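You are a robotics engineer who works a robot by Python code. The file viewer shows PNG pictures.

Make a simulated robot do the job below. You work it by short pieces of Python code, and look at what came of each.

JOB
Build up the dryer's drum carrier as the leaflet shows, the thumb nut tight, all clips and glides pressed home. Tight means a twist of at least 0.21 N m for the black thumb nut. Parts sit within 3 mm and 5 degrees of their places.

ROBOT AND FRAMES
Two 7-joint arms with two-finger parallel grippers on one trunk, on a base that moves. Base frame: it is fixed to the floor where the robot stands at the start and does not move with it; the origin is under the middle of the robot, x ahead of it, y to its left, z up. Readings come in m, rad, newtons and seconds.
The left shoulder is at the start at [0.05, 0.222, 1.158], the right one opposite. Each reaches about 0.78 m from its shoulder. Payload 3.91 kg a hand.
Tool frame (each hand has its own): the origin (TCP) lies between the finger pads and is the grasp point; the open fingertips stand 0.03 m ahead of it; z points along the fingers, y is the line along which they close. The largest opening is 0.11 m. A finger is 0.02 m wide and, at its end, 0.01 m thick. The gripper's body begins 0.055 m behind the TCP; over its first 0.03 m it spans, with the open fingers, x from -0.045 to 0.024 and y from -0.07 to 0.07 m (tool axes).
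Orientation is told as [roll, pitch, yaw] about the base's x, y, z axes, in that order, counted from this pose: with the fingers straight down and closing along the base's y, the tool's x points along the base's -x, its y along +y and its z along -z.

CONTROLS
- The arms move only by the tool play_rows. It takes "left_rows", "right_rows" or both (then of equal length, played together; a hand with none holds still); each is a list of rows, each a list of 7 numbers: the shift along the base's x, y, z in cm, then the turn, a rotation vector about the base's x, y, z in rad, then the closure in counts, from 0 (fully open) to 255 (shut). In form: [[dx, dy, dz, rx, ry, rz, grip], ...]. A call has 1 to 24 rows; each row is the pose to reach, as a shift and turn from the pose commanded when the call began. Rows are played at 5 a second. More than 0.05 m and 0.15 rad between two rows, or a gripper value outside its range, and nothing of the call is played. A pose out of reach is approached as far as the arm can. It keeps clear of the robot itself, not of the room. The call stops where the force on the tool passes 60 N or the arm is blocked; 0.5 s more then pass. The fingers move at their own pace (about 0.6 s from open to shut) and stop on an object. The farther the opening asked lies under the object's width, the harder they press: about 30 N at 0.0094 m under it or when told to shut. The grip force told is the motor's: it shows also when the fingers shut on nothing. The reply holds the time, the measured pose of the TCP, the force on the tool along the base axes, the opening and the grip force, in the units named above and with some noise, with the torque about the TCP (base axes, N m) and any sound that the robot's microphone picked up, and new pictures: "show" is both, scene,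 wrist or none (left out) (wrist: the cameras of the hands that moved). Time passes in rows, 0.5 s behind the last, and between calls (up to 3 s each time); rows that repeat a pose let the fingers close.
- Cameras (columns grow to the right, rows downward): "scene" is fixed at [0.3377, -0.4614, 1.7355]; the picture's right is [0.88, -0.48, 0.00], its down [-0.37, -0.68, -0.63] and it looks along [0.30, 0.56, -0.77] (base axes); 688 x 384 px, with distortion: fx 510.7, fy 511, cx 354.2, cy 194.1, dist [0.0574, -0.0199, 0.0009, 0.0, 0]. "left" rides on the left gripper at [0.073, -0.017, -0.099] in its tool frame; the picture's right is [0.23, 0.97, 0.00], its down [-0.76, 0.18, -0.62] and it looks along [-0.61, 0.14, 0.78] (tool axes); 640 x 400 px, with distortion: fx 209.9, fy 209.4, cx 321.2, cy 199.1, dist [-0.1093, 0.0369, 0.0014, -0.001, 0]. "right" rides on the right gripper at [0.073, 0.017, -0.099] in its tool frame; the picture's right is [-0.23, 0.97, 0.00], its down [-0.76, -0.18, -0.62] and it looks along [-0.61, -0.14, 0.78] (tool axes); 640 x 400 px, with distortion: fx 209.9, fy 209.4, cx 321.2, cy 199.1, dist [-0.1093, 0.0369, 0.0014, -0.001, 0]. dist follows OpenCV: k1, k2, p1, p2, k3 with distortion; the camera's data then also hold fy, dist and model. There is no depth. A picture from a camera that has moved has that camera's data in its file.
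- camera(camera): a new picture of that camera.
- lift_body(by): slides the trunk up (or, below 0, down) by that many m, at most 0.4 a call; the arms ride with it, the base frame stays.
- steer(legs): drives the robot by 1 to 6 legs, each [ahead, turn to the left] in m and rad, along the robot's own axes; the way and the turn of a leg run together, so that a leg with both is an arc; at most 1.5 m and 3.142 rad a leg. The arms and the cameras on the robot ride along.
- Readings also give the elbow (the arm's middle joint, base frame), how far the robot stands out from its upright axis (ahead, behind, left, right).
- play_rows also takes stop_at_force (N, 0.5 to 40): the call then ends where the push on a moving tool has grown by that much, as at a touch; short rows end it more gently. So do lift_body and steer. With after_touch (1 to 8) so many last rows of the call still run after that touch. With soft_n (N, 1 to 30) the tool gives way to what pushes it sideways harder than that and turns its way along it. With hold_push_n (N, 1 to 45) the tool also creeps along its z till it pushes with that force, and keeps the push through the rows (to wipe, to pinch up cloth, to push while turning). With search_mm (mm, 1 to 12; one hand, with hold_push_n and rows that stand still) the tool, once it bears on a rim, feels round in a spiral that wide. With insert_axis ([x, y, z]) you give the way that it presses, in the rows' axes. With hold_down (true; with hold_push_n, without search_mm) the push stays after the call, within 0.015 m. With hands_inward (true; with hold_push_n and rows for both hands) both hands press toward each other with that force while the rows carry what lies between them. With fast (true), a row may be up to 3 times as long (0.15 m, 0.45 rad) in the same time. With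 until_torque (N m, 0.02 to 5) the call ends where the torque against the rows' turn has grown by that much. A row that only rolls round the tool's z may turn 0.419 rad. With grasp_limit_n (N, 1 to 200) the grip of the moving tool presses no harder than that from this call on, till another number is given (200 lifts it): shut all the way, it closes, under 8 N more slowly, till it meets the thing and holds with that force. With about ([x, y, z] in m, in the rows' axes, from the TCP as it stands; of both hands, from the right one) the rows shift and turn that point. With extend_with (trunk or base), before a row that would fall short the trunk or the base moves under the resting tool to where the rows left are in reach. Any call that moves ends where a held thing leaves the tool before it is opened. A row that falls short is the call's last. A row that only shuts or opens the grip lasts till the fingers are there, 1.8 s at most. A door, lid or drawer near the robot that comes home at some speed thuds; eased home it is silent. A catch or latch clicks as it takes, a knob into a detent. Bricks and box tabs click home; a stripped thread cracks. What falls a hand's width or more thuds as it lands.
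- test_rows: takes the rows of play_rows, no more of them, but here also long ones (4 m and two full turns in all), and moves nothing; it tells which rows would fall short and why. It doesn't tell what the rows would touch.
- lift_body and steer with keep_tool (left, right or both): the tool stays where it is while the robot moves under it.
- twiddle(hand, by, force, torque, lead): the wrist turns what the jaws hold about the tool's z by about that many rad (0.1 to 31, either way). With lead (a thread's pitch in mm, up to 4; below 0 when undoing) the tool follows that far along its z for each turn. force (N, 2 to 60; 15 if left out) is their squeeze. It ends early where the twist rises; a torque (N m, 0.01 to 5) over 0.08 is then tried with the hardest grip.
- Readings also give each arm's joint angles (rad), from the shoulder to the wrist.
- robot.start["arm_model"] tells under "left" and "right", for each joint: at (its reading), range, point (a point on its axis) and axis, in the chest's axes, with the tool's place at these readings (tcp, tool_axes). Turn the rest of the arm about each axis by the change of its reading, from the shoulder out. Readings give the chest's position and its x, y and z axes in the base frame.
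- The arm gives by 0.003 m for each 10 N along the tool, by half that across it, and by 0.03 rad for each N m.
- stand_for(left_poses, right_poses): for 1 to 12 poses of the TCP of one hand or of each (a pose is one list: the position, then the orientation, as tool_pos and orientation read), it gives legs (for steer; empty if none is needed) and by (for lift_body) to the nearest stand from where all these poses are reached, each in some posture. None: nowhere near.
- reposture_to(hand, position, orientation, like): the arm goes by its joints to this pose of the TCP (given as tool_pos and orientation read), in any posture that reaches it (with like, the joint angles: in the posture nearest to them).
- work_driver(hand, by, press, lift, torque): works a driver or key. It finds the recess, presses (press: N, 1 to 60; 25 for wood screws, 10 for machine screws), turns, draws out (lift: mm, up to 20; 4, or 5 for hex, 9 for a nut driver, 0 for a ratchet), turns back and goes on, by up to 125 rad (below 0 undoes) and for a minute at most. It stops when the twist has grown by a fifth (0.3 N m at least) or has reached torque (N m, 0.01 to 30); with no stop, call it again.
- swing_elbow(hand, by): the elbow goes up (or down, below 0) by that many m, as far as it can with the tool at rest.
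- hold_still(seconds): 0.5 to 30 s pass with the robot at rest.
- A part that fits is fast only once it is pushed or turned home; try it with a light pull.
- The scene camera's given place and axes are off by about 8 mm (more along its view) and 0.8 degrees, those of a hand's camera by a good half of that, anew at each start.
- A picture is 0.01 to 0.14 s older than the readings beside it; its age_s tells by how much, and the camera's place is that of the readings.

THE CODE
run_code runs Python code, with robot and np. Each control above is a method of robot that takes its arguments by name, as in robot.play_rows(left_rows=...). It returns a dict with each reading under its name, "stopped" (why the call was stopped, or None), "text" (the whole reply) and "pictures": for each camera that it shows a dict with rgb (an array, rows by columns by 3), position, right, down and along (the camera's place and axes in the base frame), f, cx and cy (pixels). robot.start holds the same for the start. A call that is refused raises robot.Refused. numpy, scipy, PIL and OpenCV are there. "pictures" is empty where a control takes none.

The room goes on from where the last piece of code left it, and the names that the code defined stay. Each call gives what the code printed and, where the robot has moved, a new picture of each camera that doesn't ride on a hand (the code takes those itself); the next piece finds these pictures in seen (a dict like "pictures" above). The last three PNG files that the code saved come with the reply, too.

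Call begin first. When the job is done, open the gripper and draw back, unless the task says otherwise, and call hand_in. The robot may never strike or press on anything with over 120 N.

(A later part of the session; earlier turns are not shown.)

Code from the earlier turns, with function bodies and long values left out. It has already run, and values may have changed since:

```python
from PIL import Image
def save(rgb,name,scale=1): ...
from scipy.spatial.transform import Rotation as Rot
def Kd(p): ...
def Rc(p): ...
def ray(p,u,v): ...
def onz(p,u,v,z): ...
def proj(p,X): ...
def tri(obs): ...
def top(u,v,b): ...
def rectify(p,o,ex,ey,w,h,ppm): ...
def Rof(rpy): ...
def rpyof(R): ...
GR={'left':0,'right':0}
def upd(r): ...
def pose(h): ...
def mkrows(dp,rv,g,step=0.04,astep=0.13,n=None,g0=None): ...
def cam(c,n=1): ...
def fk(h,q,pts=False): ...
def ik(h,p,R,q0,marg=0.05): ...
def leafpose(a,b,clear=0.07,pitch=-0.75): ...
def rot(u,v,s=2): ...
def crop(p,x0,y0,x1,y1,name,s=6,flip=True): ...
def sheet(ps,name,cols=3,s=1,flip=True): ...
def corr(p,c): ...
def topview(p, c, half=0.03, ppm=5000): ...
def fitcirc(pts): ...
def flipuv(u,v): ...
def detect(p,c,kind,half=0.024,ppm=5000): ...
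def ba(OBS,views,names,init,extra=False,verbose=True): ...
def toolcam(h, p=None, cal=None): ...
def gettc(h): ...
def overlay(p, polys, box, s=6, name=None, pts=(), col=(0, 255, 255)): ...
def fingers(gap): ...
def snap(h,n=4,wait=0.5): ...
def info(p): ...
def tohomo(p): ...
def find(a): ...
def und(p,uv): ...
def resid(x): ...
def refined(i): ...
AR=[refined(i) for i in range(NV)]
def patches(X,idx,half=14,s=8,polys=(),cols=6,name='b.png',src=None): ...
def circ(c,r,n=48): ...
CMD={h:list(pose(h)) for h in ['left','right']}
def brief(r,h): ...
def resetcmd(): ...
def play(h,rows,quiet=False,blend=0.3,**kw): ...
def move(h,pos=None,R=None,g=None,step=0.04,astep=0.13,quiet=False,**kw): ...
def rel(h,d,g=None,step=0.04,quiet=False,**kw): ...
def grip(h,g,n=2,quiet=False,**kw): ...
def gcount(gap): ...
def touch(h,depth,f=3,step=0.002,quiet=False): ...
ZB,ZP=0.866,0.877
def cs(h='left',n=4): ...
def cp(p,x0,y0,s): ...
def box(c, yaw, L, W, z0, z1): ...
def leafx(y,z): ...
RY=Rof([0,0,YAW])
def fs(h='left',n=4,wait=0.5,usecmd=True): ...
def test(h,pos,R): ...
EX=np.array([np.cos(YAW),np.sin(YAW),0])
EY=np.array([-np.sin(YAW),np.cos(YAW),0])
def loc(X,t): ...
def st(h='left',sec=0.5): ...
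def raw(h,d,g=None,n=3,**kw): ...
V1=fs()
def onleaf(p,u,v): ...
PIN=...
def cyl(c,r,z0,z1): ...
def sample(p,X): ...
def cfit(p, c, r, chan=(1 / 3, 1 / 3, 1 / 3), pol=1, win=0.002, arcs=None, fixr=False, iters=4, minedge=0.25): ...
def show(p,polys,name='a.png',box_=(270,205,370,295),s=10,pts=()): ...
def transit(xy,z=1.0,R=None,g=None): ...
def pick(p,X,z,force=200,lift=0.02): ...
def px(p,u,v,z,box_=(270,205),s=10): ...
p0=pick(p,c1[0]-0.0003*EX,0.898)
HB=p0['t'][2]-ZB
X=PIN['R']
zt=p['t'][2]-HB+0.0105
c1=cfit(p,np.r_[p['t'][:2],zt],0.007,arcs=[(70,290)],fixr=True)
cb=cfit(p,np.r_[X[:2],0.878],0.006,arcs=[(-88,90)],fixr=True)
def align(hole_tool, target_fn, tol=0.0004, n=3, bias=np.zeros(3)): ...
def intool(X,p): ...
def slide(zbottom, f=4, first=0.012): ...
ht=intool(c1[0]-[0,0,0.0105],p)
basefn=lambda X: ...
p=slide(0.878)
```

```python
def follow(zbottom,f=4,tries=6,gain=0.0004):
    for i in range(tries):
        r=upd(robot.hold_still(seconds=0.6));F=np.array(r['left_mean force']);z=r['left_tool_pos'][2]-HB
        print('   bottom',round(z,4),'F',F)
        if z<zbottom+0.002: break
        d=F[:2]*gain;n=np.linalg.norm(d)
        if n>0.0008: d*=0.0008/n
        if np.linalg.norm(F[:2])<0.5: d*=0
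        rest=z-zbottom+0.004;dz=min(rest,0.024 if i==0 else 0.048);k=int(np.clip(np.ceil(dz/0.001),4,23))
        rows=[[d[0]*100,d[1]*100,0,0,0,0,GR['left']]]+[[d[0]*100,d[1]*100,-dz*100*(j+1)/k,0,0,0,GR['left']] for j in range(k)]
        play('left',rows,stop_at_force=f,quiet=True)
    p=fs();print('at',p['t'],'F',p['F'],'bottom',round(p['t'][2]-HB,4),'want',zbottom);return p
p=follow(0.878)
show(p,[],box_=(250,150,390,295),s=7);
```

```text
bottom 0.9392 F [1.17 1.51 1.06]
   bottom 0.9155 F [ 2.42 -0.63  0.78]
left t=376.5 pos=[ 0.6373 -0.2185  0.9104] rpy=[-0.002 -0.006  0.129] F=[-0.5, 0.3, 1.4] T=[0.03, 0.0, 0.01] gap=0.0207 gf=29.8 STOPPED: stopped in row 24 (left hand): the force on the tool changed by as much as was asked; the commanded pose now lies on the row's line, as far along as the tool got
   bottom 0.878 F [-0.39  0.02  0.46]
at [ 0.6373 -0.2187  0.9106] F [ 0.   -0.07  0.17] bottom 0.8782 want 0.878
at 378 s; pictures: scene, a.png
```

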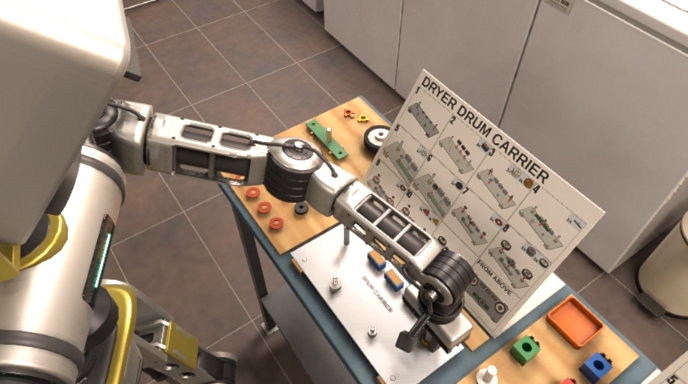

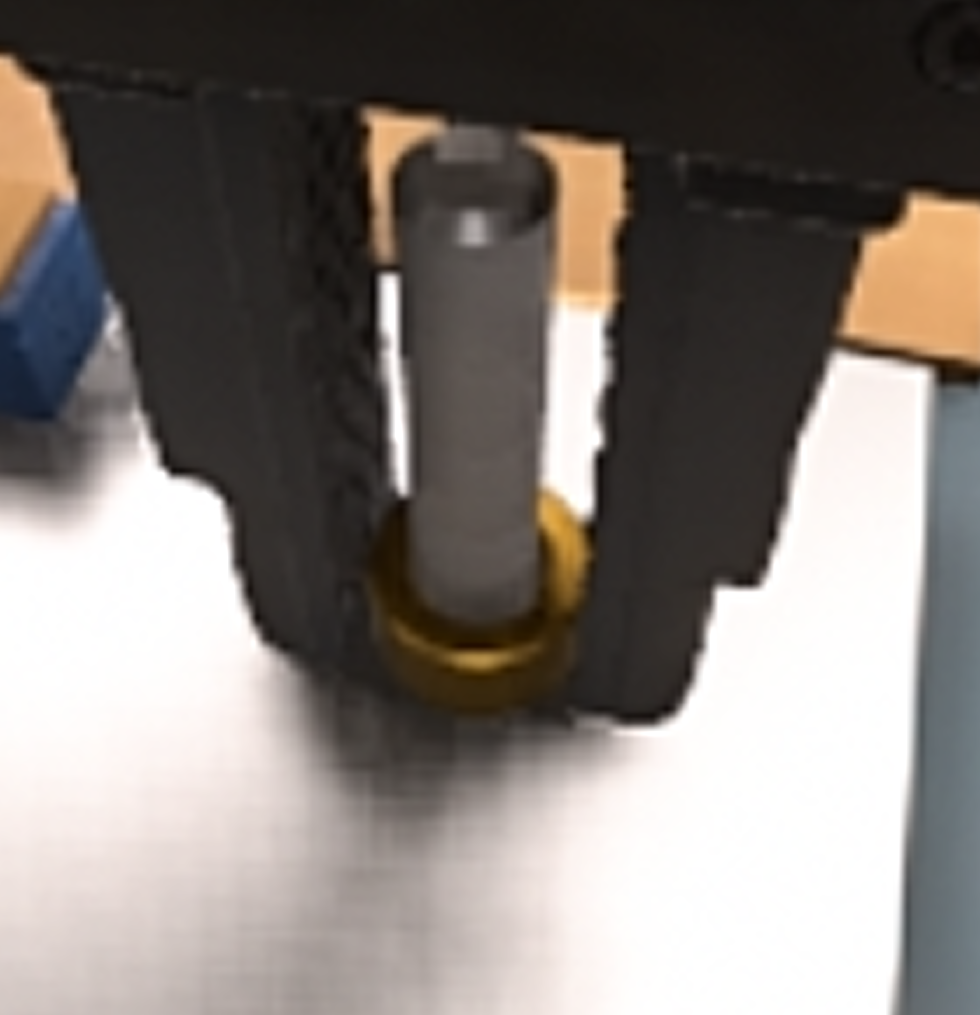

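```python
grip('left',gcount(0.030))
rel('left',[0,0,0.07],step=0.015,quiet=True)
B1=np.array([0.5175,0.3445,0.876])
transit(B1,g=gcount(0.032))
move('left',pos=[B1[0],B1[1],0.915],R=RY,step=0.025,quiet=True)
p=fs();print(p['t'])
c1=cfit(p,B1,0.0068);print(c1)
show(p,[circ(c1[0],c1[1])]+cyl(c1[0],0.011,ZB,0.876),name='b.png');
assert c1[2]<0.0003 and abs(c1[1]-0.007)<0.0005
p0=pick(p,c1[0]-0.0003*EX,0.898)
HB=p0['t'][2]-ZB
X=PIN['L']
transit(X+0.012*EX,z=1.0)
move('left',pos=np.r_[(X+0.012*EX)[:2],X[2]+HB+0.005],R=RY,step=0.02,quiet=True)
p=fs();print(p['t'],rpyof(p['R']))
zt=p['t'][2]-HB+0.0105
c1=cfit(p,np.r_[p['t'][:2],zt],0.007,arcs=[(70,290)],fixr=True);print(c1,loc(c1[0],p['t']))
cb=cfit(p,np.r_[X[:2],0.878],0.006,arcs=[(-88,90)],fixr=True);print(cb,loc(cb[0],p['t']))
show(p,[circ(c1[0],c1[1])]+cyl(c1[0],0.011,zt-0.0105,zt)+cyl(cb[0],0.006,0.878,X[2]-0.001),box_=(270,205,370,305));
```

```text
left t=378.3 pos=[ 0.6375 -0.2184  0.9104] rpy=[-0.002 -0.006  0.129] F=[0.4, -1.1, -0.3] T=[-0.02, 0.02, 0.0] gap=0.0301 gf=0.1 meanF=[0.01, -0.03, -0.05]
[0.517  0.3444 0.9151]
(array([0.5178, 0.347 , 0.876 ]), np.float64(0.006951435837810939), 0.0001056109068058534, 90)
left t=388.5 pos=[0.518  0.3467 0.8978] rpy=[0.004 0.003 0.119] F=[0.3, 0.2, 0.3] T=[0.02, 0.02, 0.02] gap=0.0207 gf=29.7 meanF=[0.19, 0.27, 0.81]
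grip at [0.5177 0.3472 0.8977] [0.11 0.3  0.49]
left t=390.5 pos=[0.5161 0.3473 0.9186] rpy=[0.004 0.003 0.121] F=[-0.5, 0.2, -0.3] T=[0.02, 0.03, 0.02] gap=0.0207 gf=30.1
[0.618  0.0318 0.9765] [-0.0029 -0.0023  0.1298]
(array([0.619 , 0.032 , 0.9552]), 0.007, 0.00019544837886837458, 50) [1.0186 0.0673]
(array([0.6061, 0.0301, 0.878 ]), 0.006, 0.00010404590721011138, 45) [-11.9958  -0.254 ]
at 395 s; pictures: scene, b.png, a.png
```

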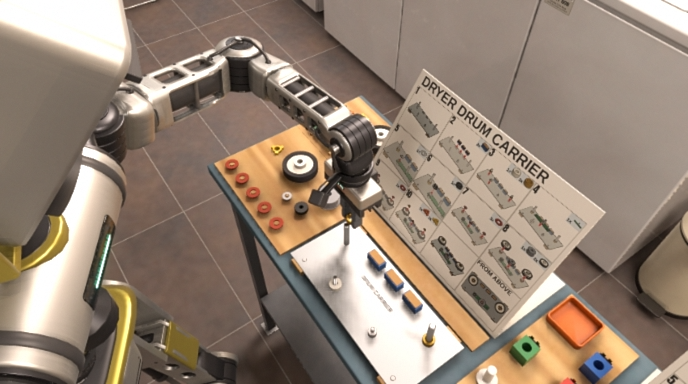

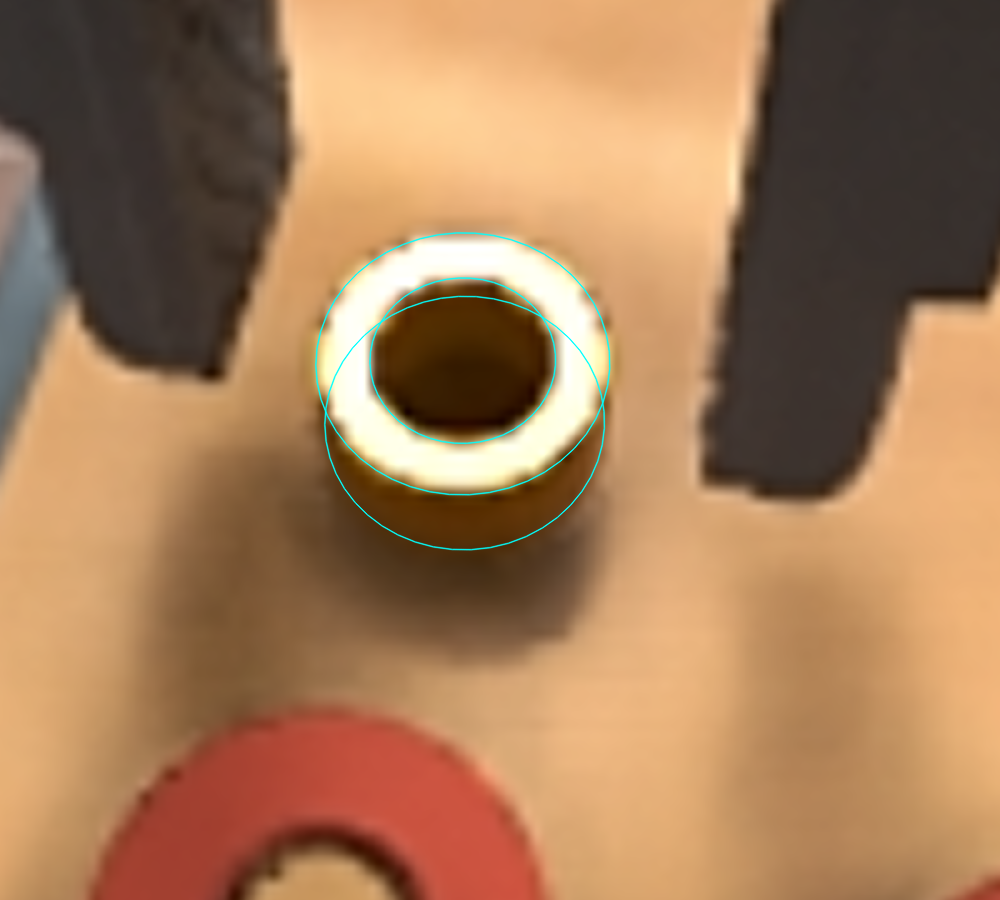

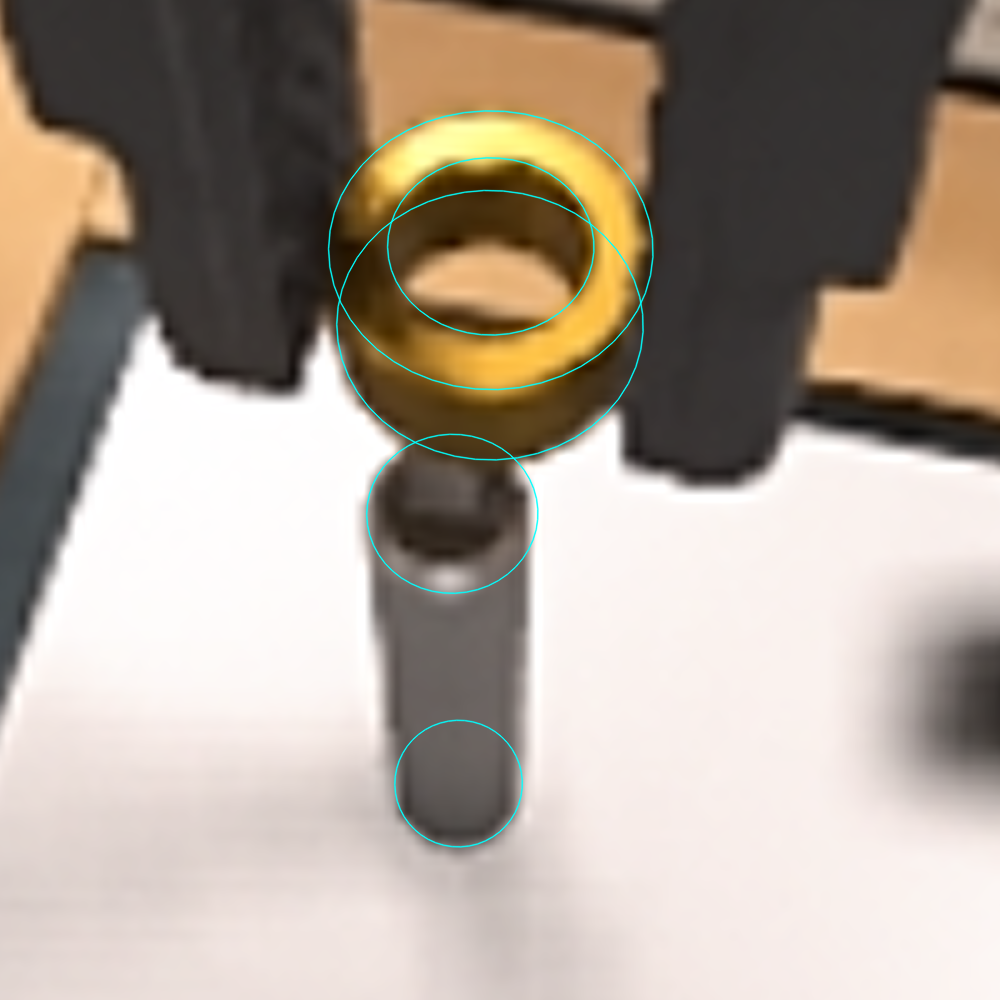

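```python
ht=intool(c1[0]-[0,0,0.0105],p)
p=align(ht,basefn(PIN['L']),bias=0.0004*EY+0.0004*EX,tol=0.0005)
p=follow(0.878)
show(p,[],box_=(250,150,390,295),s=6);
if abs(p['t'][2]-HB-0.878)<0.002:
    grip('left',gcount(0.030))
    rel('left',[0,0,0.07],step=0.015,quiet=True)
    transit([0.70,0.30],z=1.0,g=0)
    move('left',pos=[0.725,0.31,0.965],R=RY,quiet=True)
    A1=fs()
    im,f=topview(A1,[0.70,0.31,0.877],0.085,7000);Image.fromarray(im[330:850]).save('b.png')
    save(A1['rgb'][::-1,::-1].copy(),'c.png',2)
```

```text
off [-12.59   0.17]
  off [0.19 1.11]
  off [-0.64  0.29]
   bottom 0.9436 F [-0.06 -0.36  0.01]
   bottom 0.9207 F [ 0.27 -0.63 -0.6 ]
left t=410.5 pos=[0.6061 0.0297 0.9101] rpy=[-0.002 -0.001  0.131] F=[-1.1, 0.2, 0.4] T=[-0.03, -0.03, 0.01] gap=0.0206 gf=30.4 STOPPED: stopped in row 24 (left hand): the force on the tool changed by as much as was asked; the commanded pose now lies on the row's line, as far along as the tool got
   bottom 0.8784 F [-0.09 -0.2   0.31]
at [0.6063 0.0295 0.9099] F [ 0.11 -0.01  0.13] bottom 0.8782 want 0.878
left t=412.3 pos=[0.6061 0.0298 0.9101] rpy=[-0.002 -0.001  0.131] F=[0.1, -0.3, 0.4] T=[0.0, 0.01, 0.01] gap=0.0298 gf=0.1 meanF=[0.31, 0.17, -0.18]
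at 418 s; pictures: scene, a.png, b.png, c.png
```

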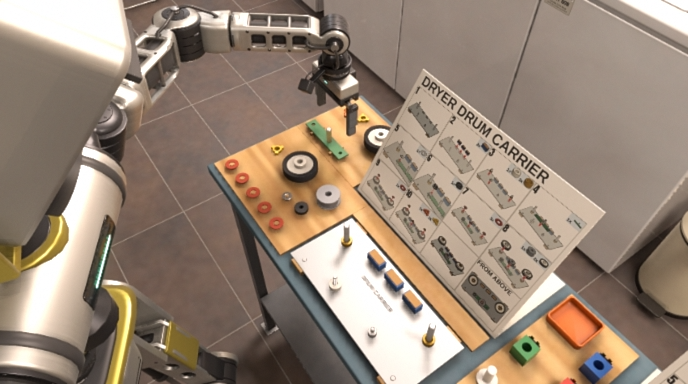

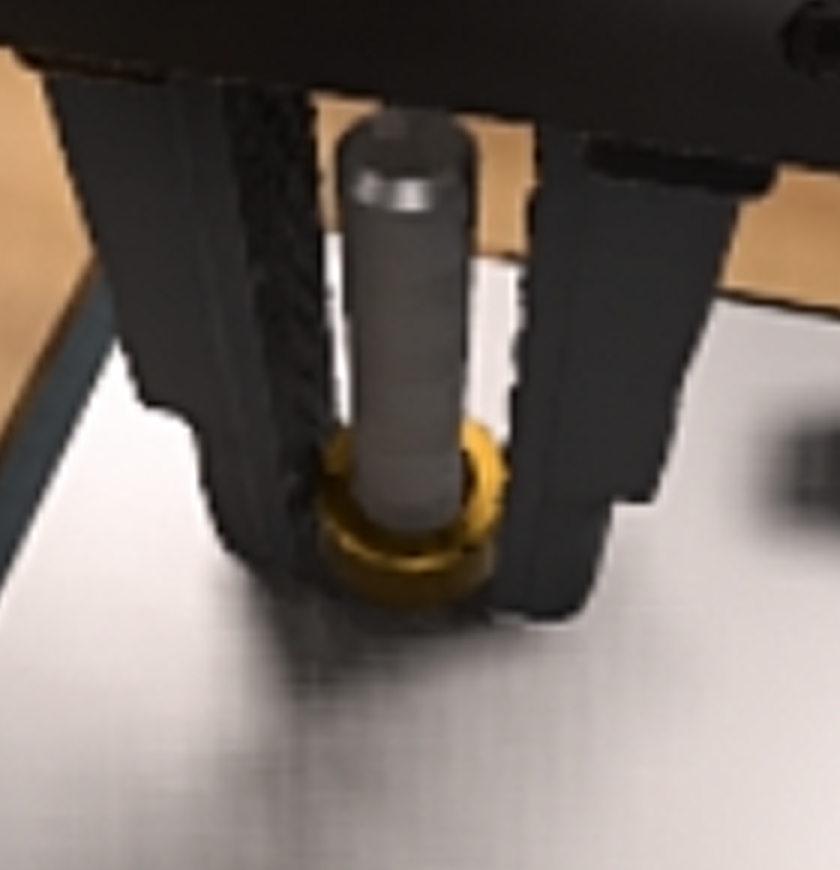

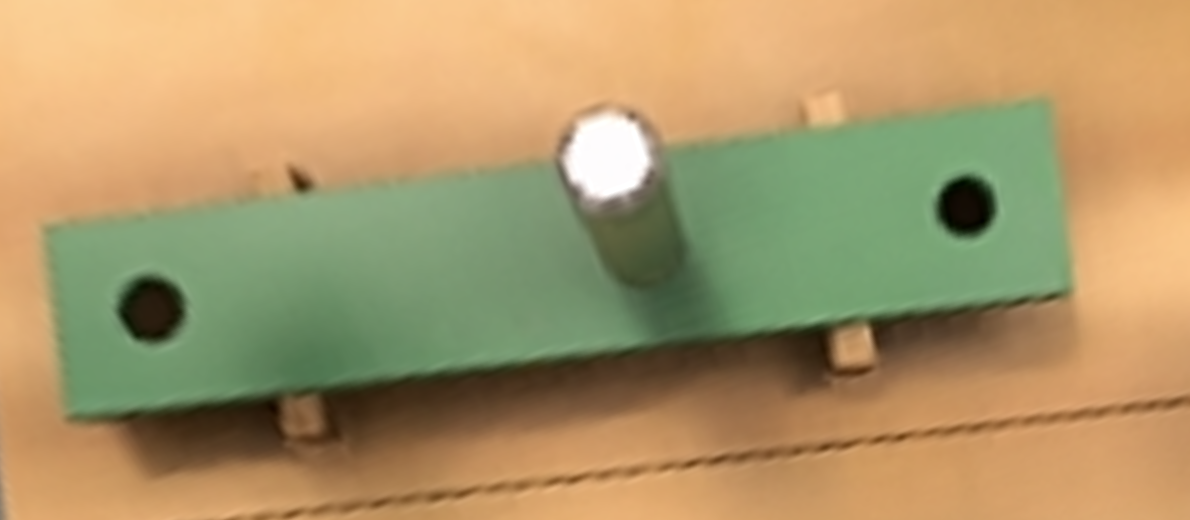

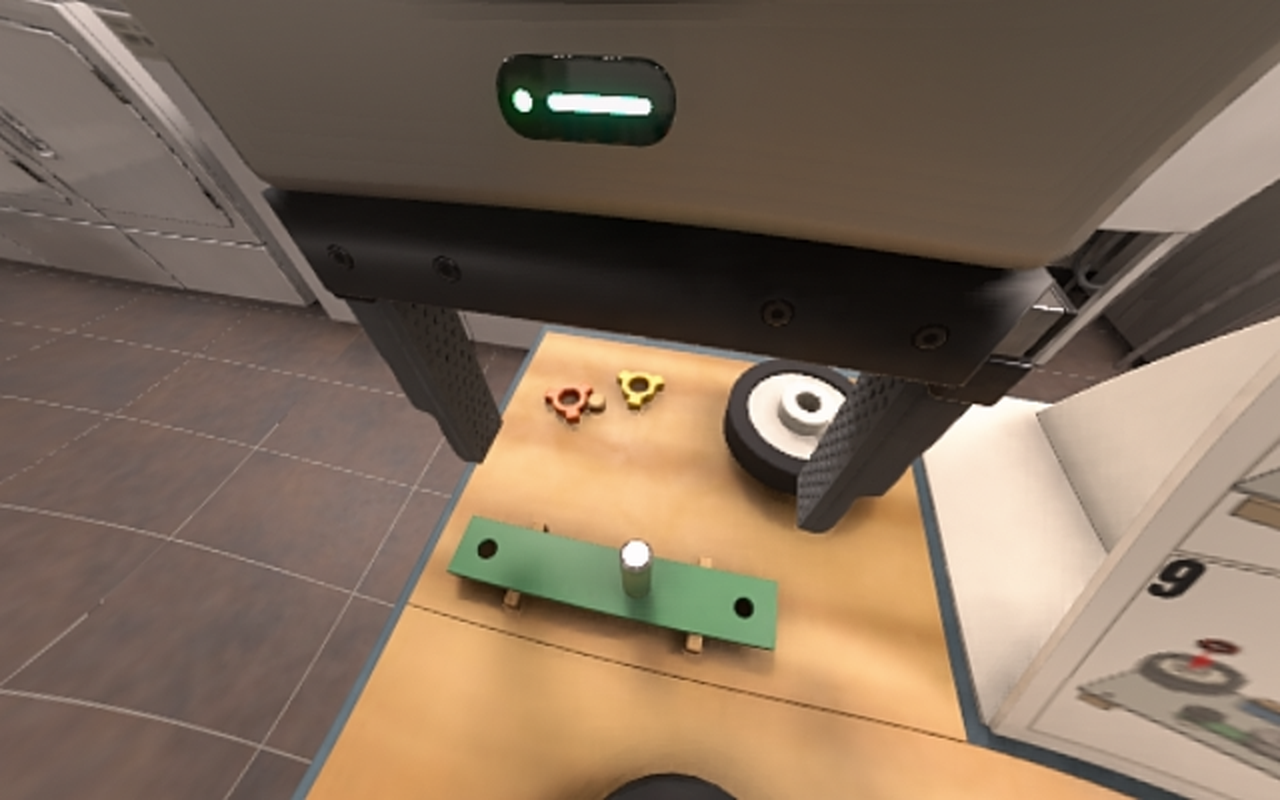

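```python
g=cp(A1,0,0,2);gv=cp(V1,0,0,2)
print(tri([g(636,554),gv(511,548),(AR[18],*flipuv(313,250)),(AR[21],*flipuv(306,305)),(AR[22],*flipuv(283,310))]))
for p in [A1,V1,AR[18],AR[21],AR[22]]:
    a=cfit(p,[0.6935,0.3727,0.878],0.0047,chan=(0,1,0));b=cfit(p,[0.7084,0.2574,0.878],0.0042,chan=(0,1,0))
    print(a[0],round(a[1],4),b[0],round(b[1],4),np.linalg.norm(a[0]-b[0]))
print(onz(*g(636,554),0.913))
AP=np.array([0.7025,0.3035,0.913])
move('left',pos=[AP[0],AP[1],0.955],R=RY,g=gcount(0.03),quiet=True)
p=fs();print(p['t'])
show(p,cyl(AP,0.006,0.878,0.912),box_=(220,200,420,320),s=7);
```

```text
(array([0.7025, 0.3013, 0.9162]), [0.002, 0.0003, 0.0005, 0.0009, 0.0007])
[0.6935 0.3729 0.878 ] 0.0047 [0.7082 0.2571 0.878 ] 0.0041 0.11670771620350263
[0.6936 0.3717 0.878 ] 0.0045 [0.7084 0.2564 0.878 ] 0.0042 0.11628810713104595
[0.6935 0.3708 0.878 ] 0.0047 [0.7082 0.2556 0.878 ] 0.0041 0.11607307174000642
[0.6936 0.3706 0.878 ] 0.0045 [0.7079 0.2552 0.878 ] 0.0041 0.11626490750147078
[0.6934 0.3704 0.878 ] 0.0044 [0.708  0.2557 0.878 ] 0.004 0.11559303295574261
[0.7038 0.3037 0.913 ]
[0.7029 0.3046 0.9539]
at 419 s; pictures: scene, a.png
```

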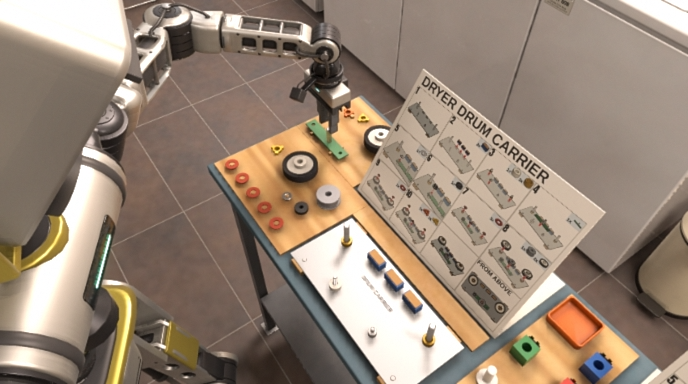

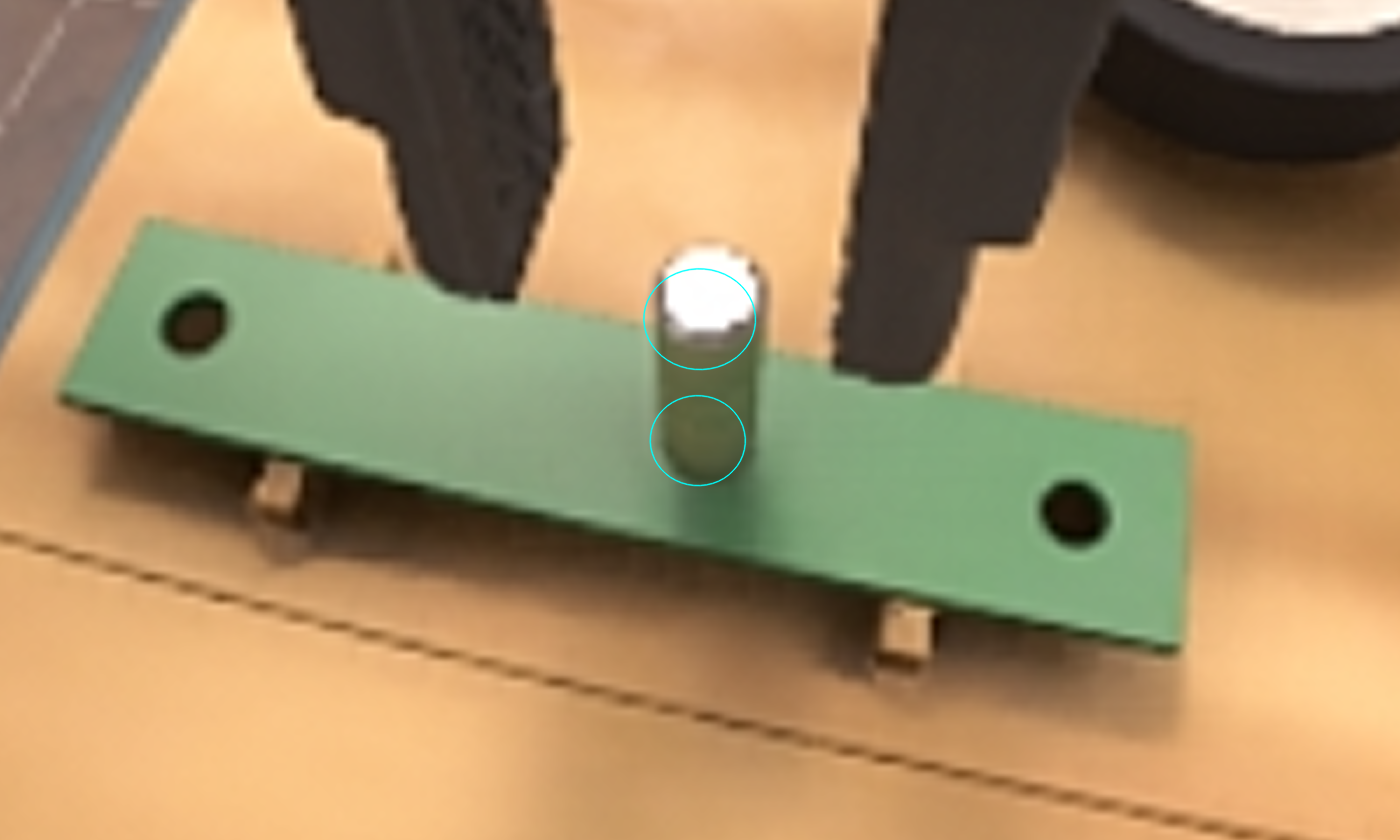

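```python
p0=pick(p,AP+[0.0004,-0.0013,0],0.914)
a=cfit(p0,[0.6935,0.3720,0.878],0.0047,chan=(0,1,0));b=cfit(p0,[0.7084,0.2565,0.878],0.0042,chan=(0,1,0));print(a,b)
HA,HP=intool(a[0],p0),intool(b[0],p0);print(HA,HP)
p1=fs();a=cfit(p1,p1['t']+p1['R']@HA,0.0047,chan=(0,1,0));b=cfit(p1,p1['t']+p1['R']@HP,0.0042,chan=(0,1,0));print(intool(a[0],p1),intool(b[0],p1))
show(p1,[circ(a[0],a[1]),circ(b[0],b[1])],box_=(190,190,440,310),s=6,name='a.png')
AX=PIN['S']+(PIN['P']-PIN['S'])*0.603
transit(AX+0.02*EX,z=1.01)
move('left',pos=np.r_[(AX+0.02*EX)[:2],0.9115+0.003+0.004+HA[2]],R=RY,step=0.02,quiet=True,stop_at_force=4)
p=fs();print(p['t'],rpyof(p['R']))
show(p,[circ(p['t']+p['R']@HA,0.0047),circ(p['t']+p['R']@HP,0.0042)]+cyl(PIN['S'],0.004,0.89,0.911)+cyl(PIN['P'],0.0035,0.89,0.899),box_=(190,200,440,320),s=7,name='b.png');
```

```text
left t=423.4 pos=[0.7034 0.3022 0.9137] rpy=[-0.001  0.002  0.124] F=[0.1, 0.1, -0.1] T=[0.01, -0.01, 0.02] gap=0.0112 gf=30.2 meanF=[0.05, 0.08, 0.03]
grip at [0.7028 0.3019 0.9143] [ 0.84 -0.12  0.18]
left t=425.4 pos=[0.7029 0.3022 0.9357] rpy=[-0.003  0.     0.124] F=[-0.5, -0.6, -1.8] T=[-0.01, 0.02, 0.0] gap=0.0112 gf=29.9
(array([0.6942, 0.3721, 0.878 ]), np.float64(0.004714007809795042), 9.594934592091226e-05, 90) (array([0.709 , 0.2561, 0.878 ]), np.float64(0.004178939729234282), 9.638036338962533e-05, 90)
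[-0.0001  0.0708  0.0363] [-0.0005 -0.0462  0.0364]
[0.0002 0.0706 0.0363] [-0.0002 -0.046   0.0364]
[ 0.5725 -0.1123  0.9558] [ 0.0001 -0.0004  0.1253]
at 433 s; pictures: scene, a.png, b.png
```

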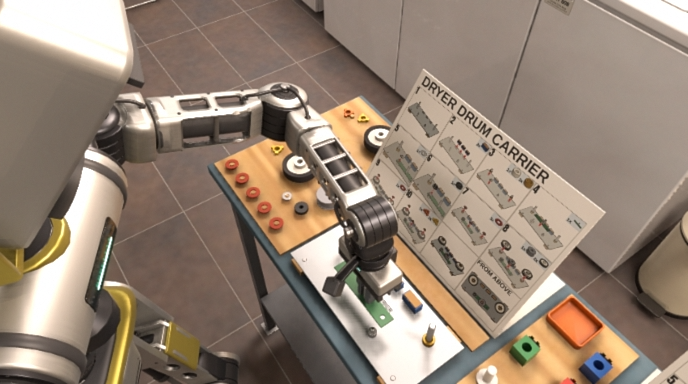

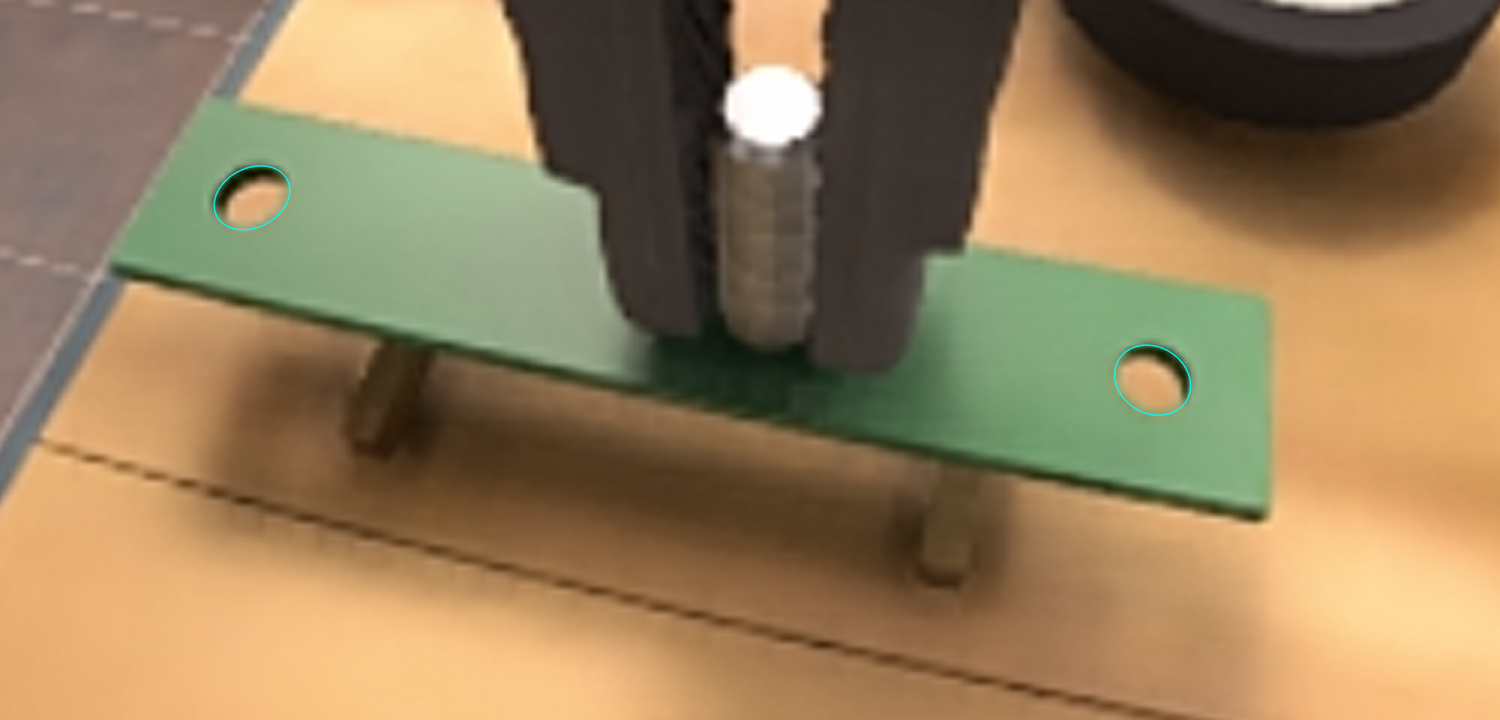

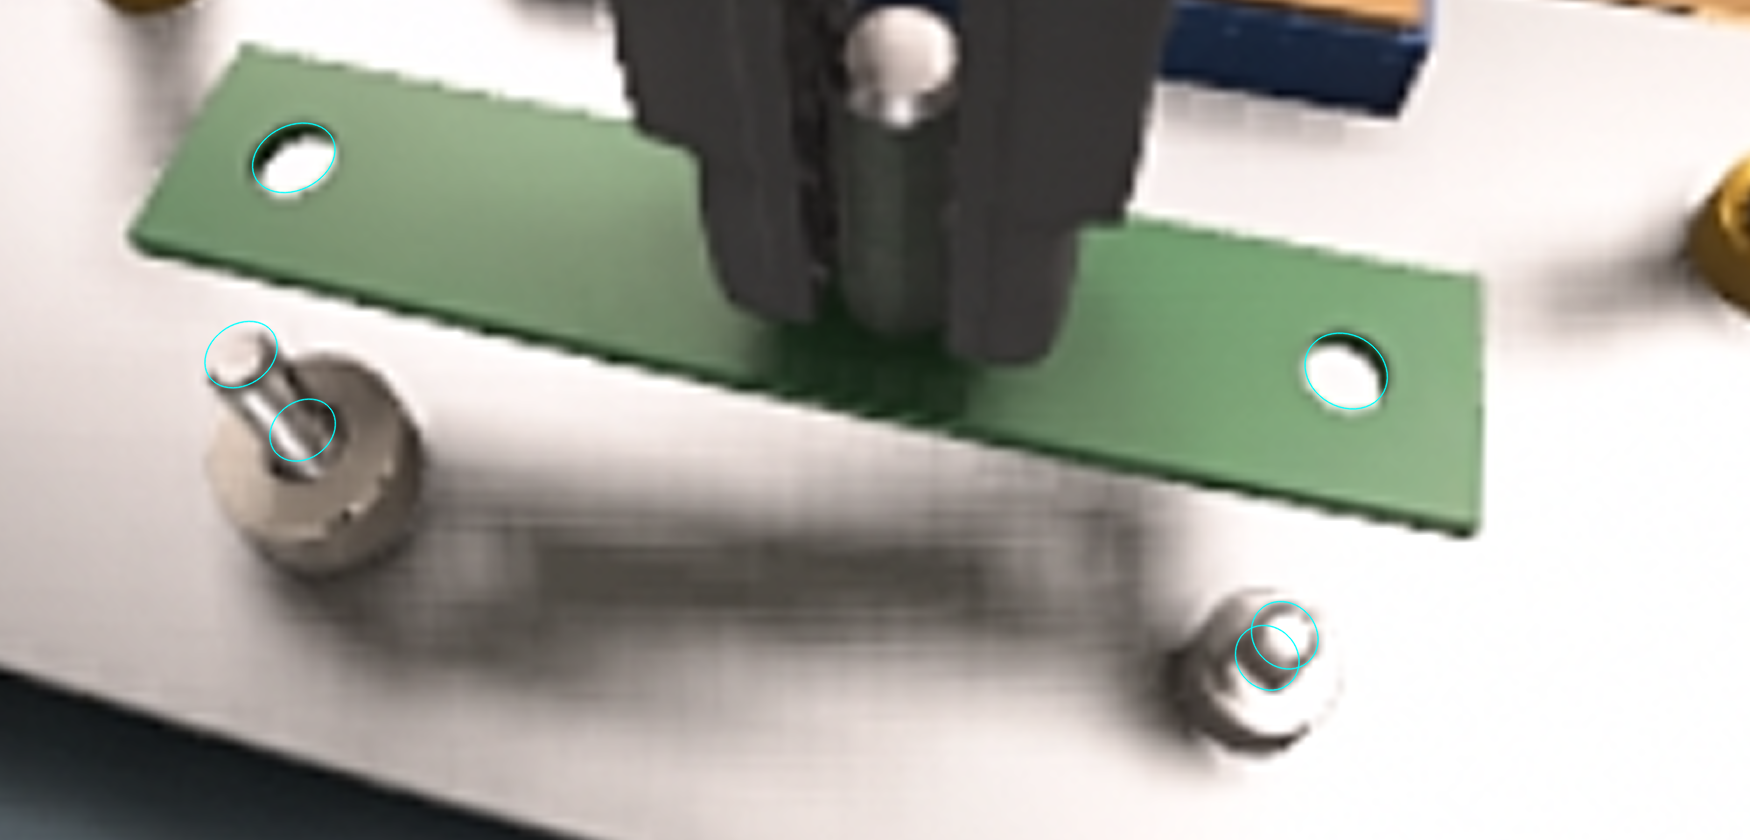

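```python
cpos=toolcam('left')['position']
HA=np.array([0.0002,0.0706,0.0363]);HP=np.array([-0.0002,-0.046,0.0364]);k=0.116/np.linalg.norm(HA-HP)
HA=cpos+(HA-cpos)*k;HP=cpos+(HP-cpos)*k;print(HA,HP)
Sx=px(p,238,360,0.911,(190,200),7);Px=px(p,1288,637,0.899,(190,200),7);print(Sx,Px,np.linalg.norm((Sx-Px)[:2]))
ha=p['t']+p['R']@HA;hp=p['t']+p['R']@HP
ang=np.arctan2((Px-Sx)[1],(Px-Sx)[0])-np.arctan2((hp-ha)[1],(hp-ha)[0]);print(ang)
Rz=Rot.from_euler('z',ang).as_matrix()
d=(0.6*Sx+0.4*Px)-(p['t']+Rz@(0.6*ha+0.4*hp-p['t']));d[2]=0;print(d)
play('left',mkrows(d,np.array([0,0,ang]),255,0.005),quiet=True)
HB=HA[2]+0.004
p=fs();print(p['t'],p['t'][2]-HB)
r=rel('left',[0,0,-(p['t'][2]-HB-0.903)],step=0.001,stop_at_force=3)
p=fs();print(p['t'],p['t'][2]-HB,p['F'])
ha=p['t']+p['R']@HA;hp=p['t']+p['R']@HP
show(p,[circ(ha,0.0047),circ(hp,0.0042)]+cyl(hp,0.0035,0.89,0.899)+cyl(hp,0.0085,0.878,0.89),box_=(190,190,440,300),s=7,name='b.png');
```

```text
[0.0006 0.0702 0.0356] [ 0.0002 -0.0458  0.0357]
[ 0.5426 -0.0456  0.911 ] [ 0.5574 -0.1608  0.899 ] 0.11612068790982909
-0.0005602151143999645
[-0.0206 -0.0029  0.    ]
[ 0.5513 -0.1152  0.9545] 0.9149223310883664
left t=437.5 pos=[ 0.5522 -0.1153  0.9431] rpy=[-0.001  0.001  0.125] F=[0.1, 0.9, -1.1] T=[-0.01, 0.0, 0.0] gap=0.0112 gf=29.8
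[ 0.5515 -0.1155  0.9425] 0.9029509439550488 [ 0.25 -0.29 -1.94]
at 438 s; pictures: scene, b.png
```

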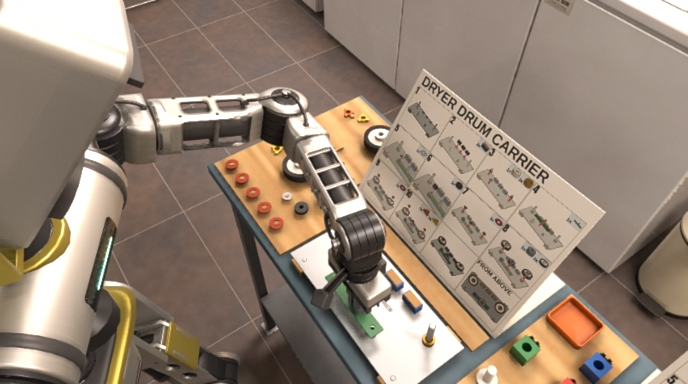

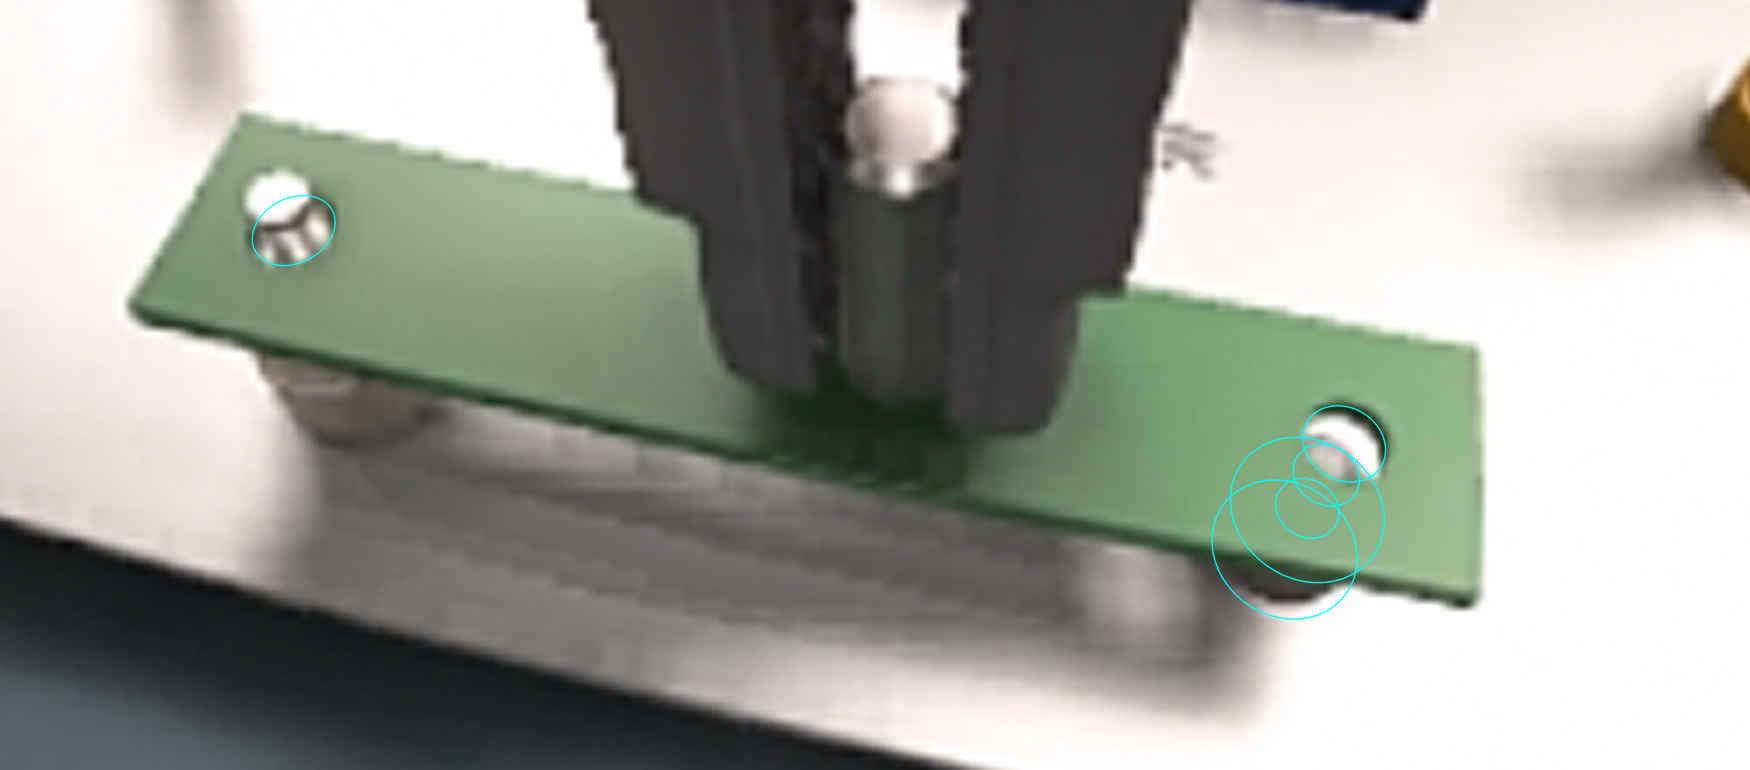

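```python
r=rel('left',[0,0,-0.018],step=0.001,stop_at_force=3.5)
p=fs();print(p['t'],p['t'][2]-HB,p['F'])
show(p,[],box_=(190,190,440,300),s=7,name='b.png');
```

```text
left t=440.0 pos=[ 0.5508 -0.1152  0.9365] rpy=[-0.003  0.001  0.125] F=[0.8, 1.2, -0.4] T=[-0.07, -0.03, 0.03] gap=0.0112 gf=30.1 STOPPED: stopped in row 8 (left hand): the force on the tool changed by as much as was asked; the commanded pose now lies on the row's line, as far along as the tool got
[ 0.551  -0.1152  0.9367] 0.8971460787038387 [0.63 0.95 0.11]
at 440 s; pictures: scene, b.png
```

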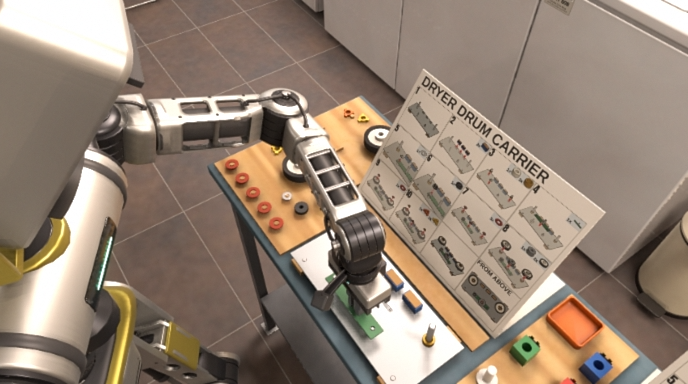

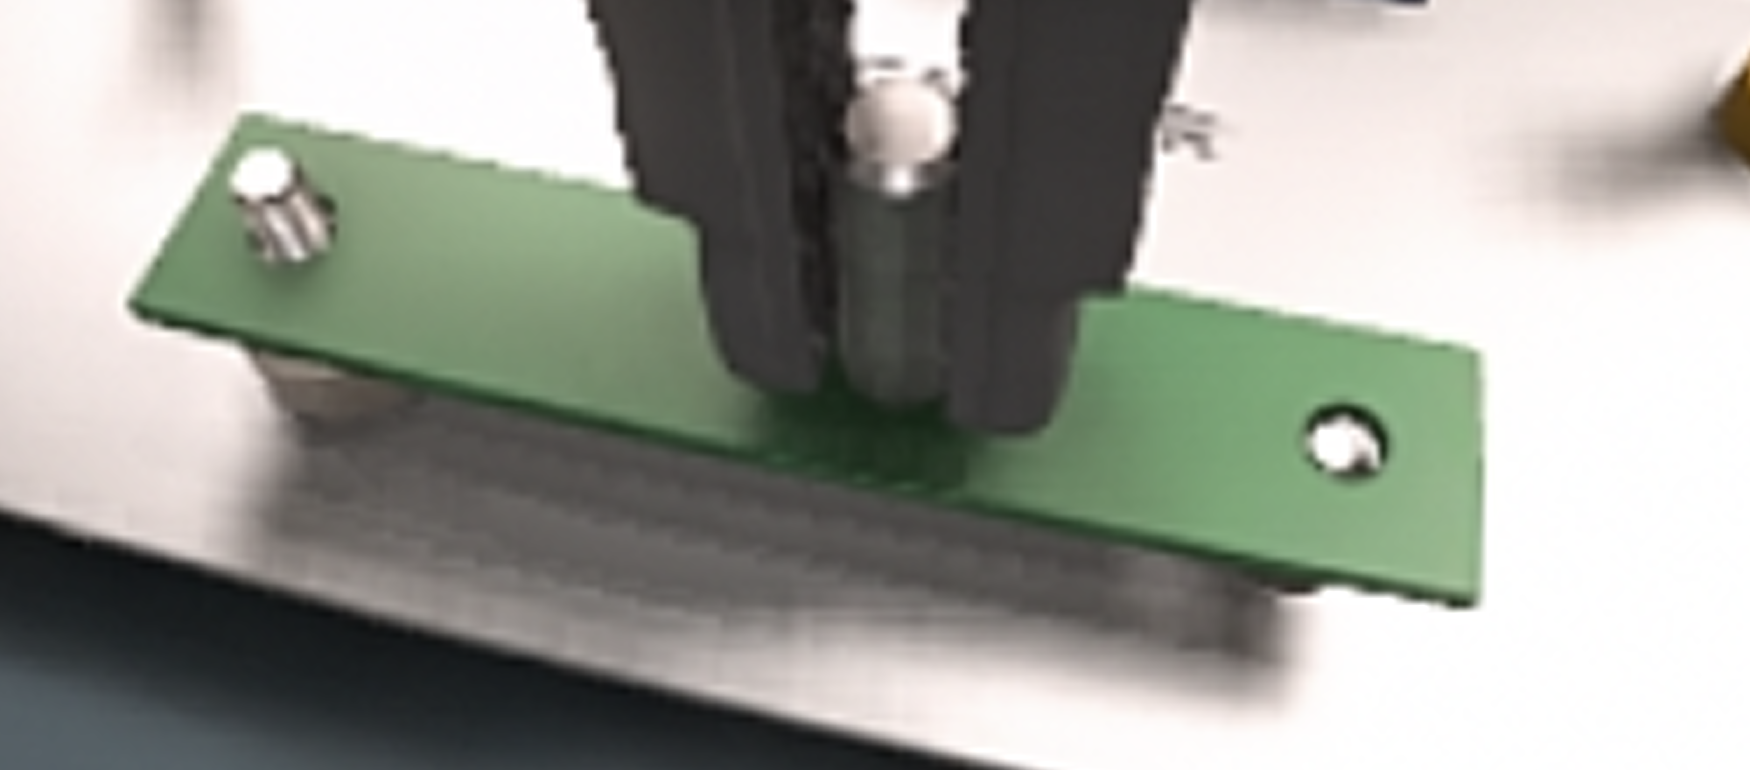

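```python
p=follow(0.8895,f=4,tries=4,gain=0.0005)
show(p,[],box_=(190,170,440,300),s=7,name='b.png');
```

```text
bottom 0.897 F [0.5  0.82 0.04]
left t=444.4 pos=[ 0.5527 -0.1137  0.9294] rpy=[-0.001  0.001  0.125] F=[-0.3, -0.5, -0.4] T=[-0.03, 0.0, -0.01] gap=0.0112 gf=30.4 STOPPED: stopped in row 13 (left hand): the force on the tool changed by as much as was asked; the commanded pose now lies on the row's line, as far along as the tool got
   bottom 0.8898 F [-0.09  0.25  0.02]
at [ 0.5525 -0.1145  0.9292] F [-0.15 -0.1   0.19] bottom 0.8896 want 0.8895
at 446 s; pictures: scene, b.png
```

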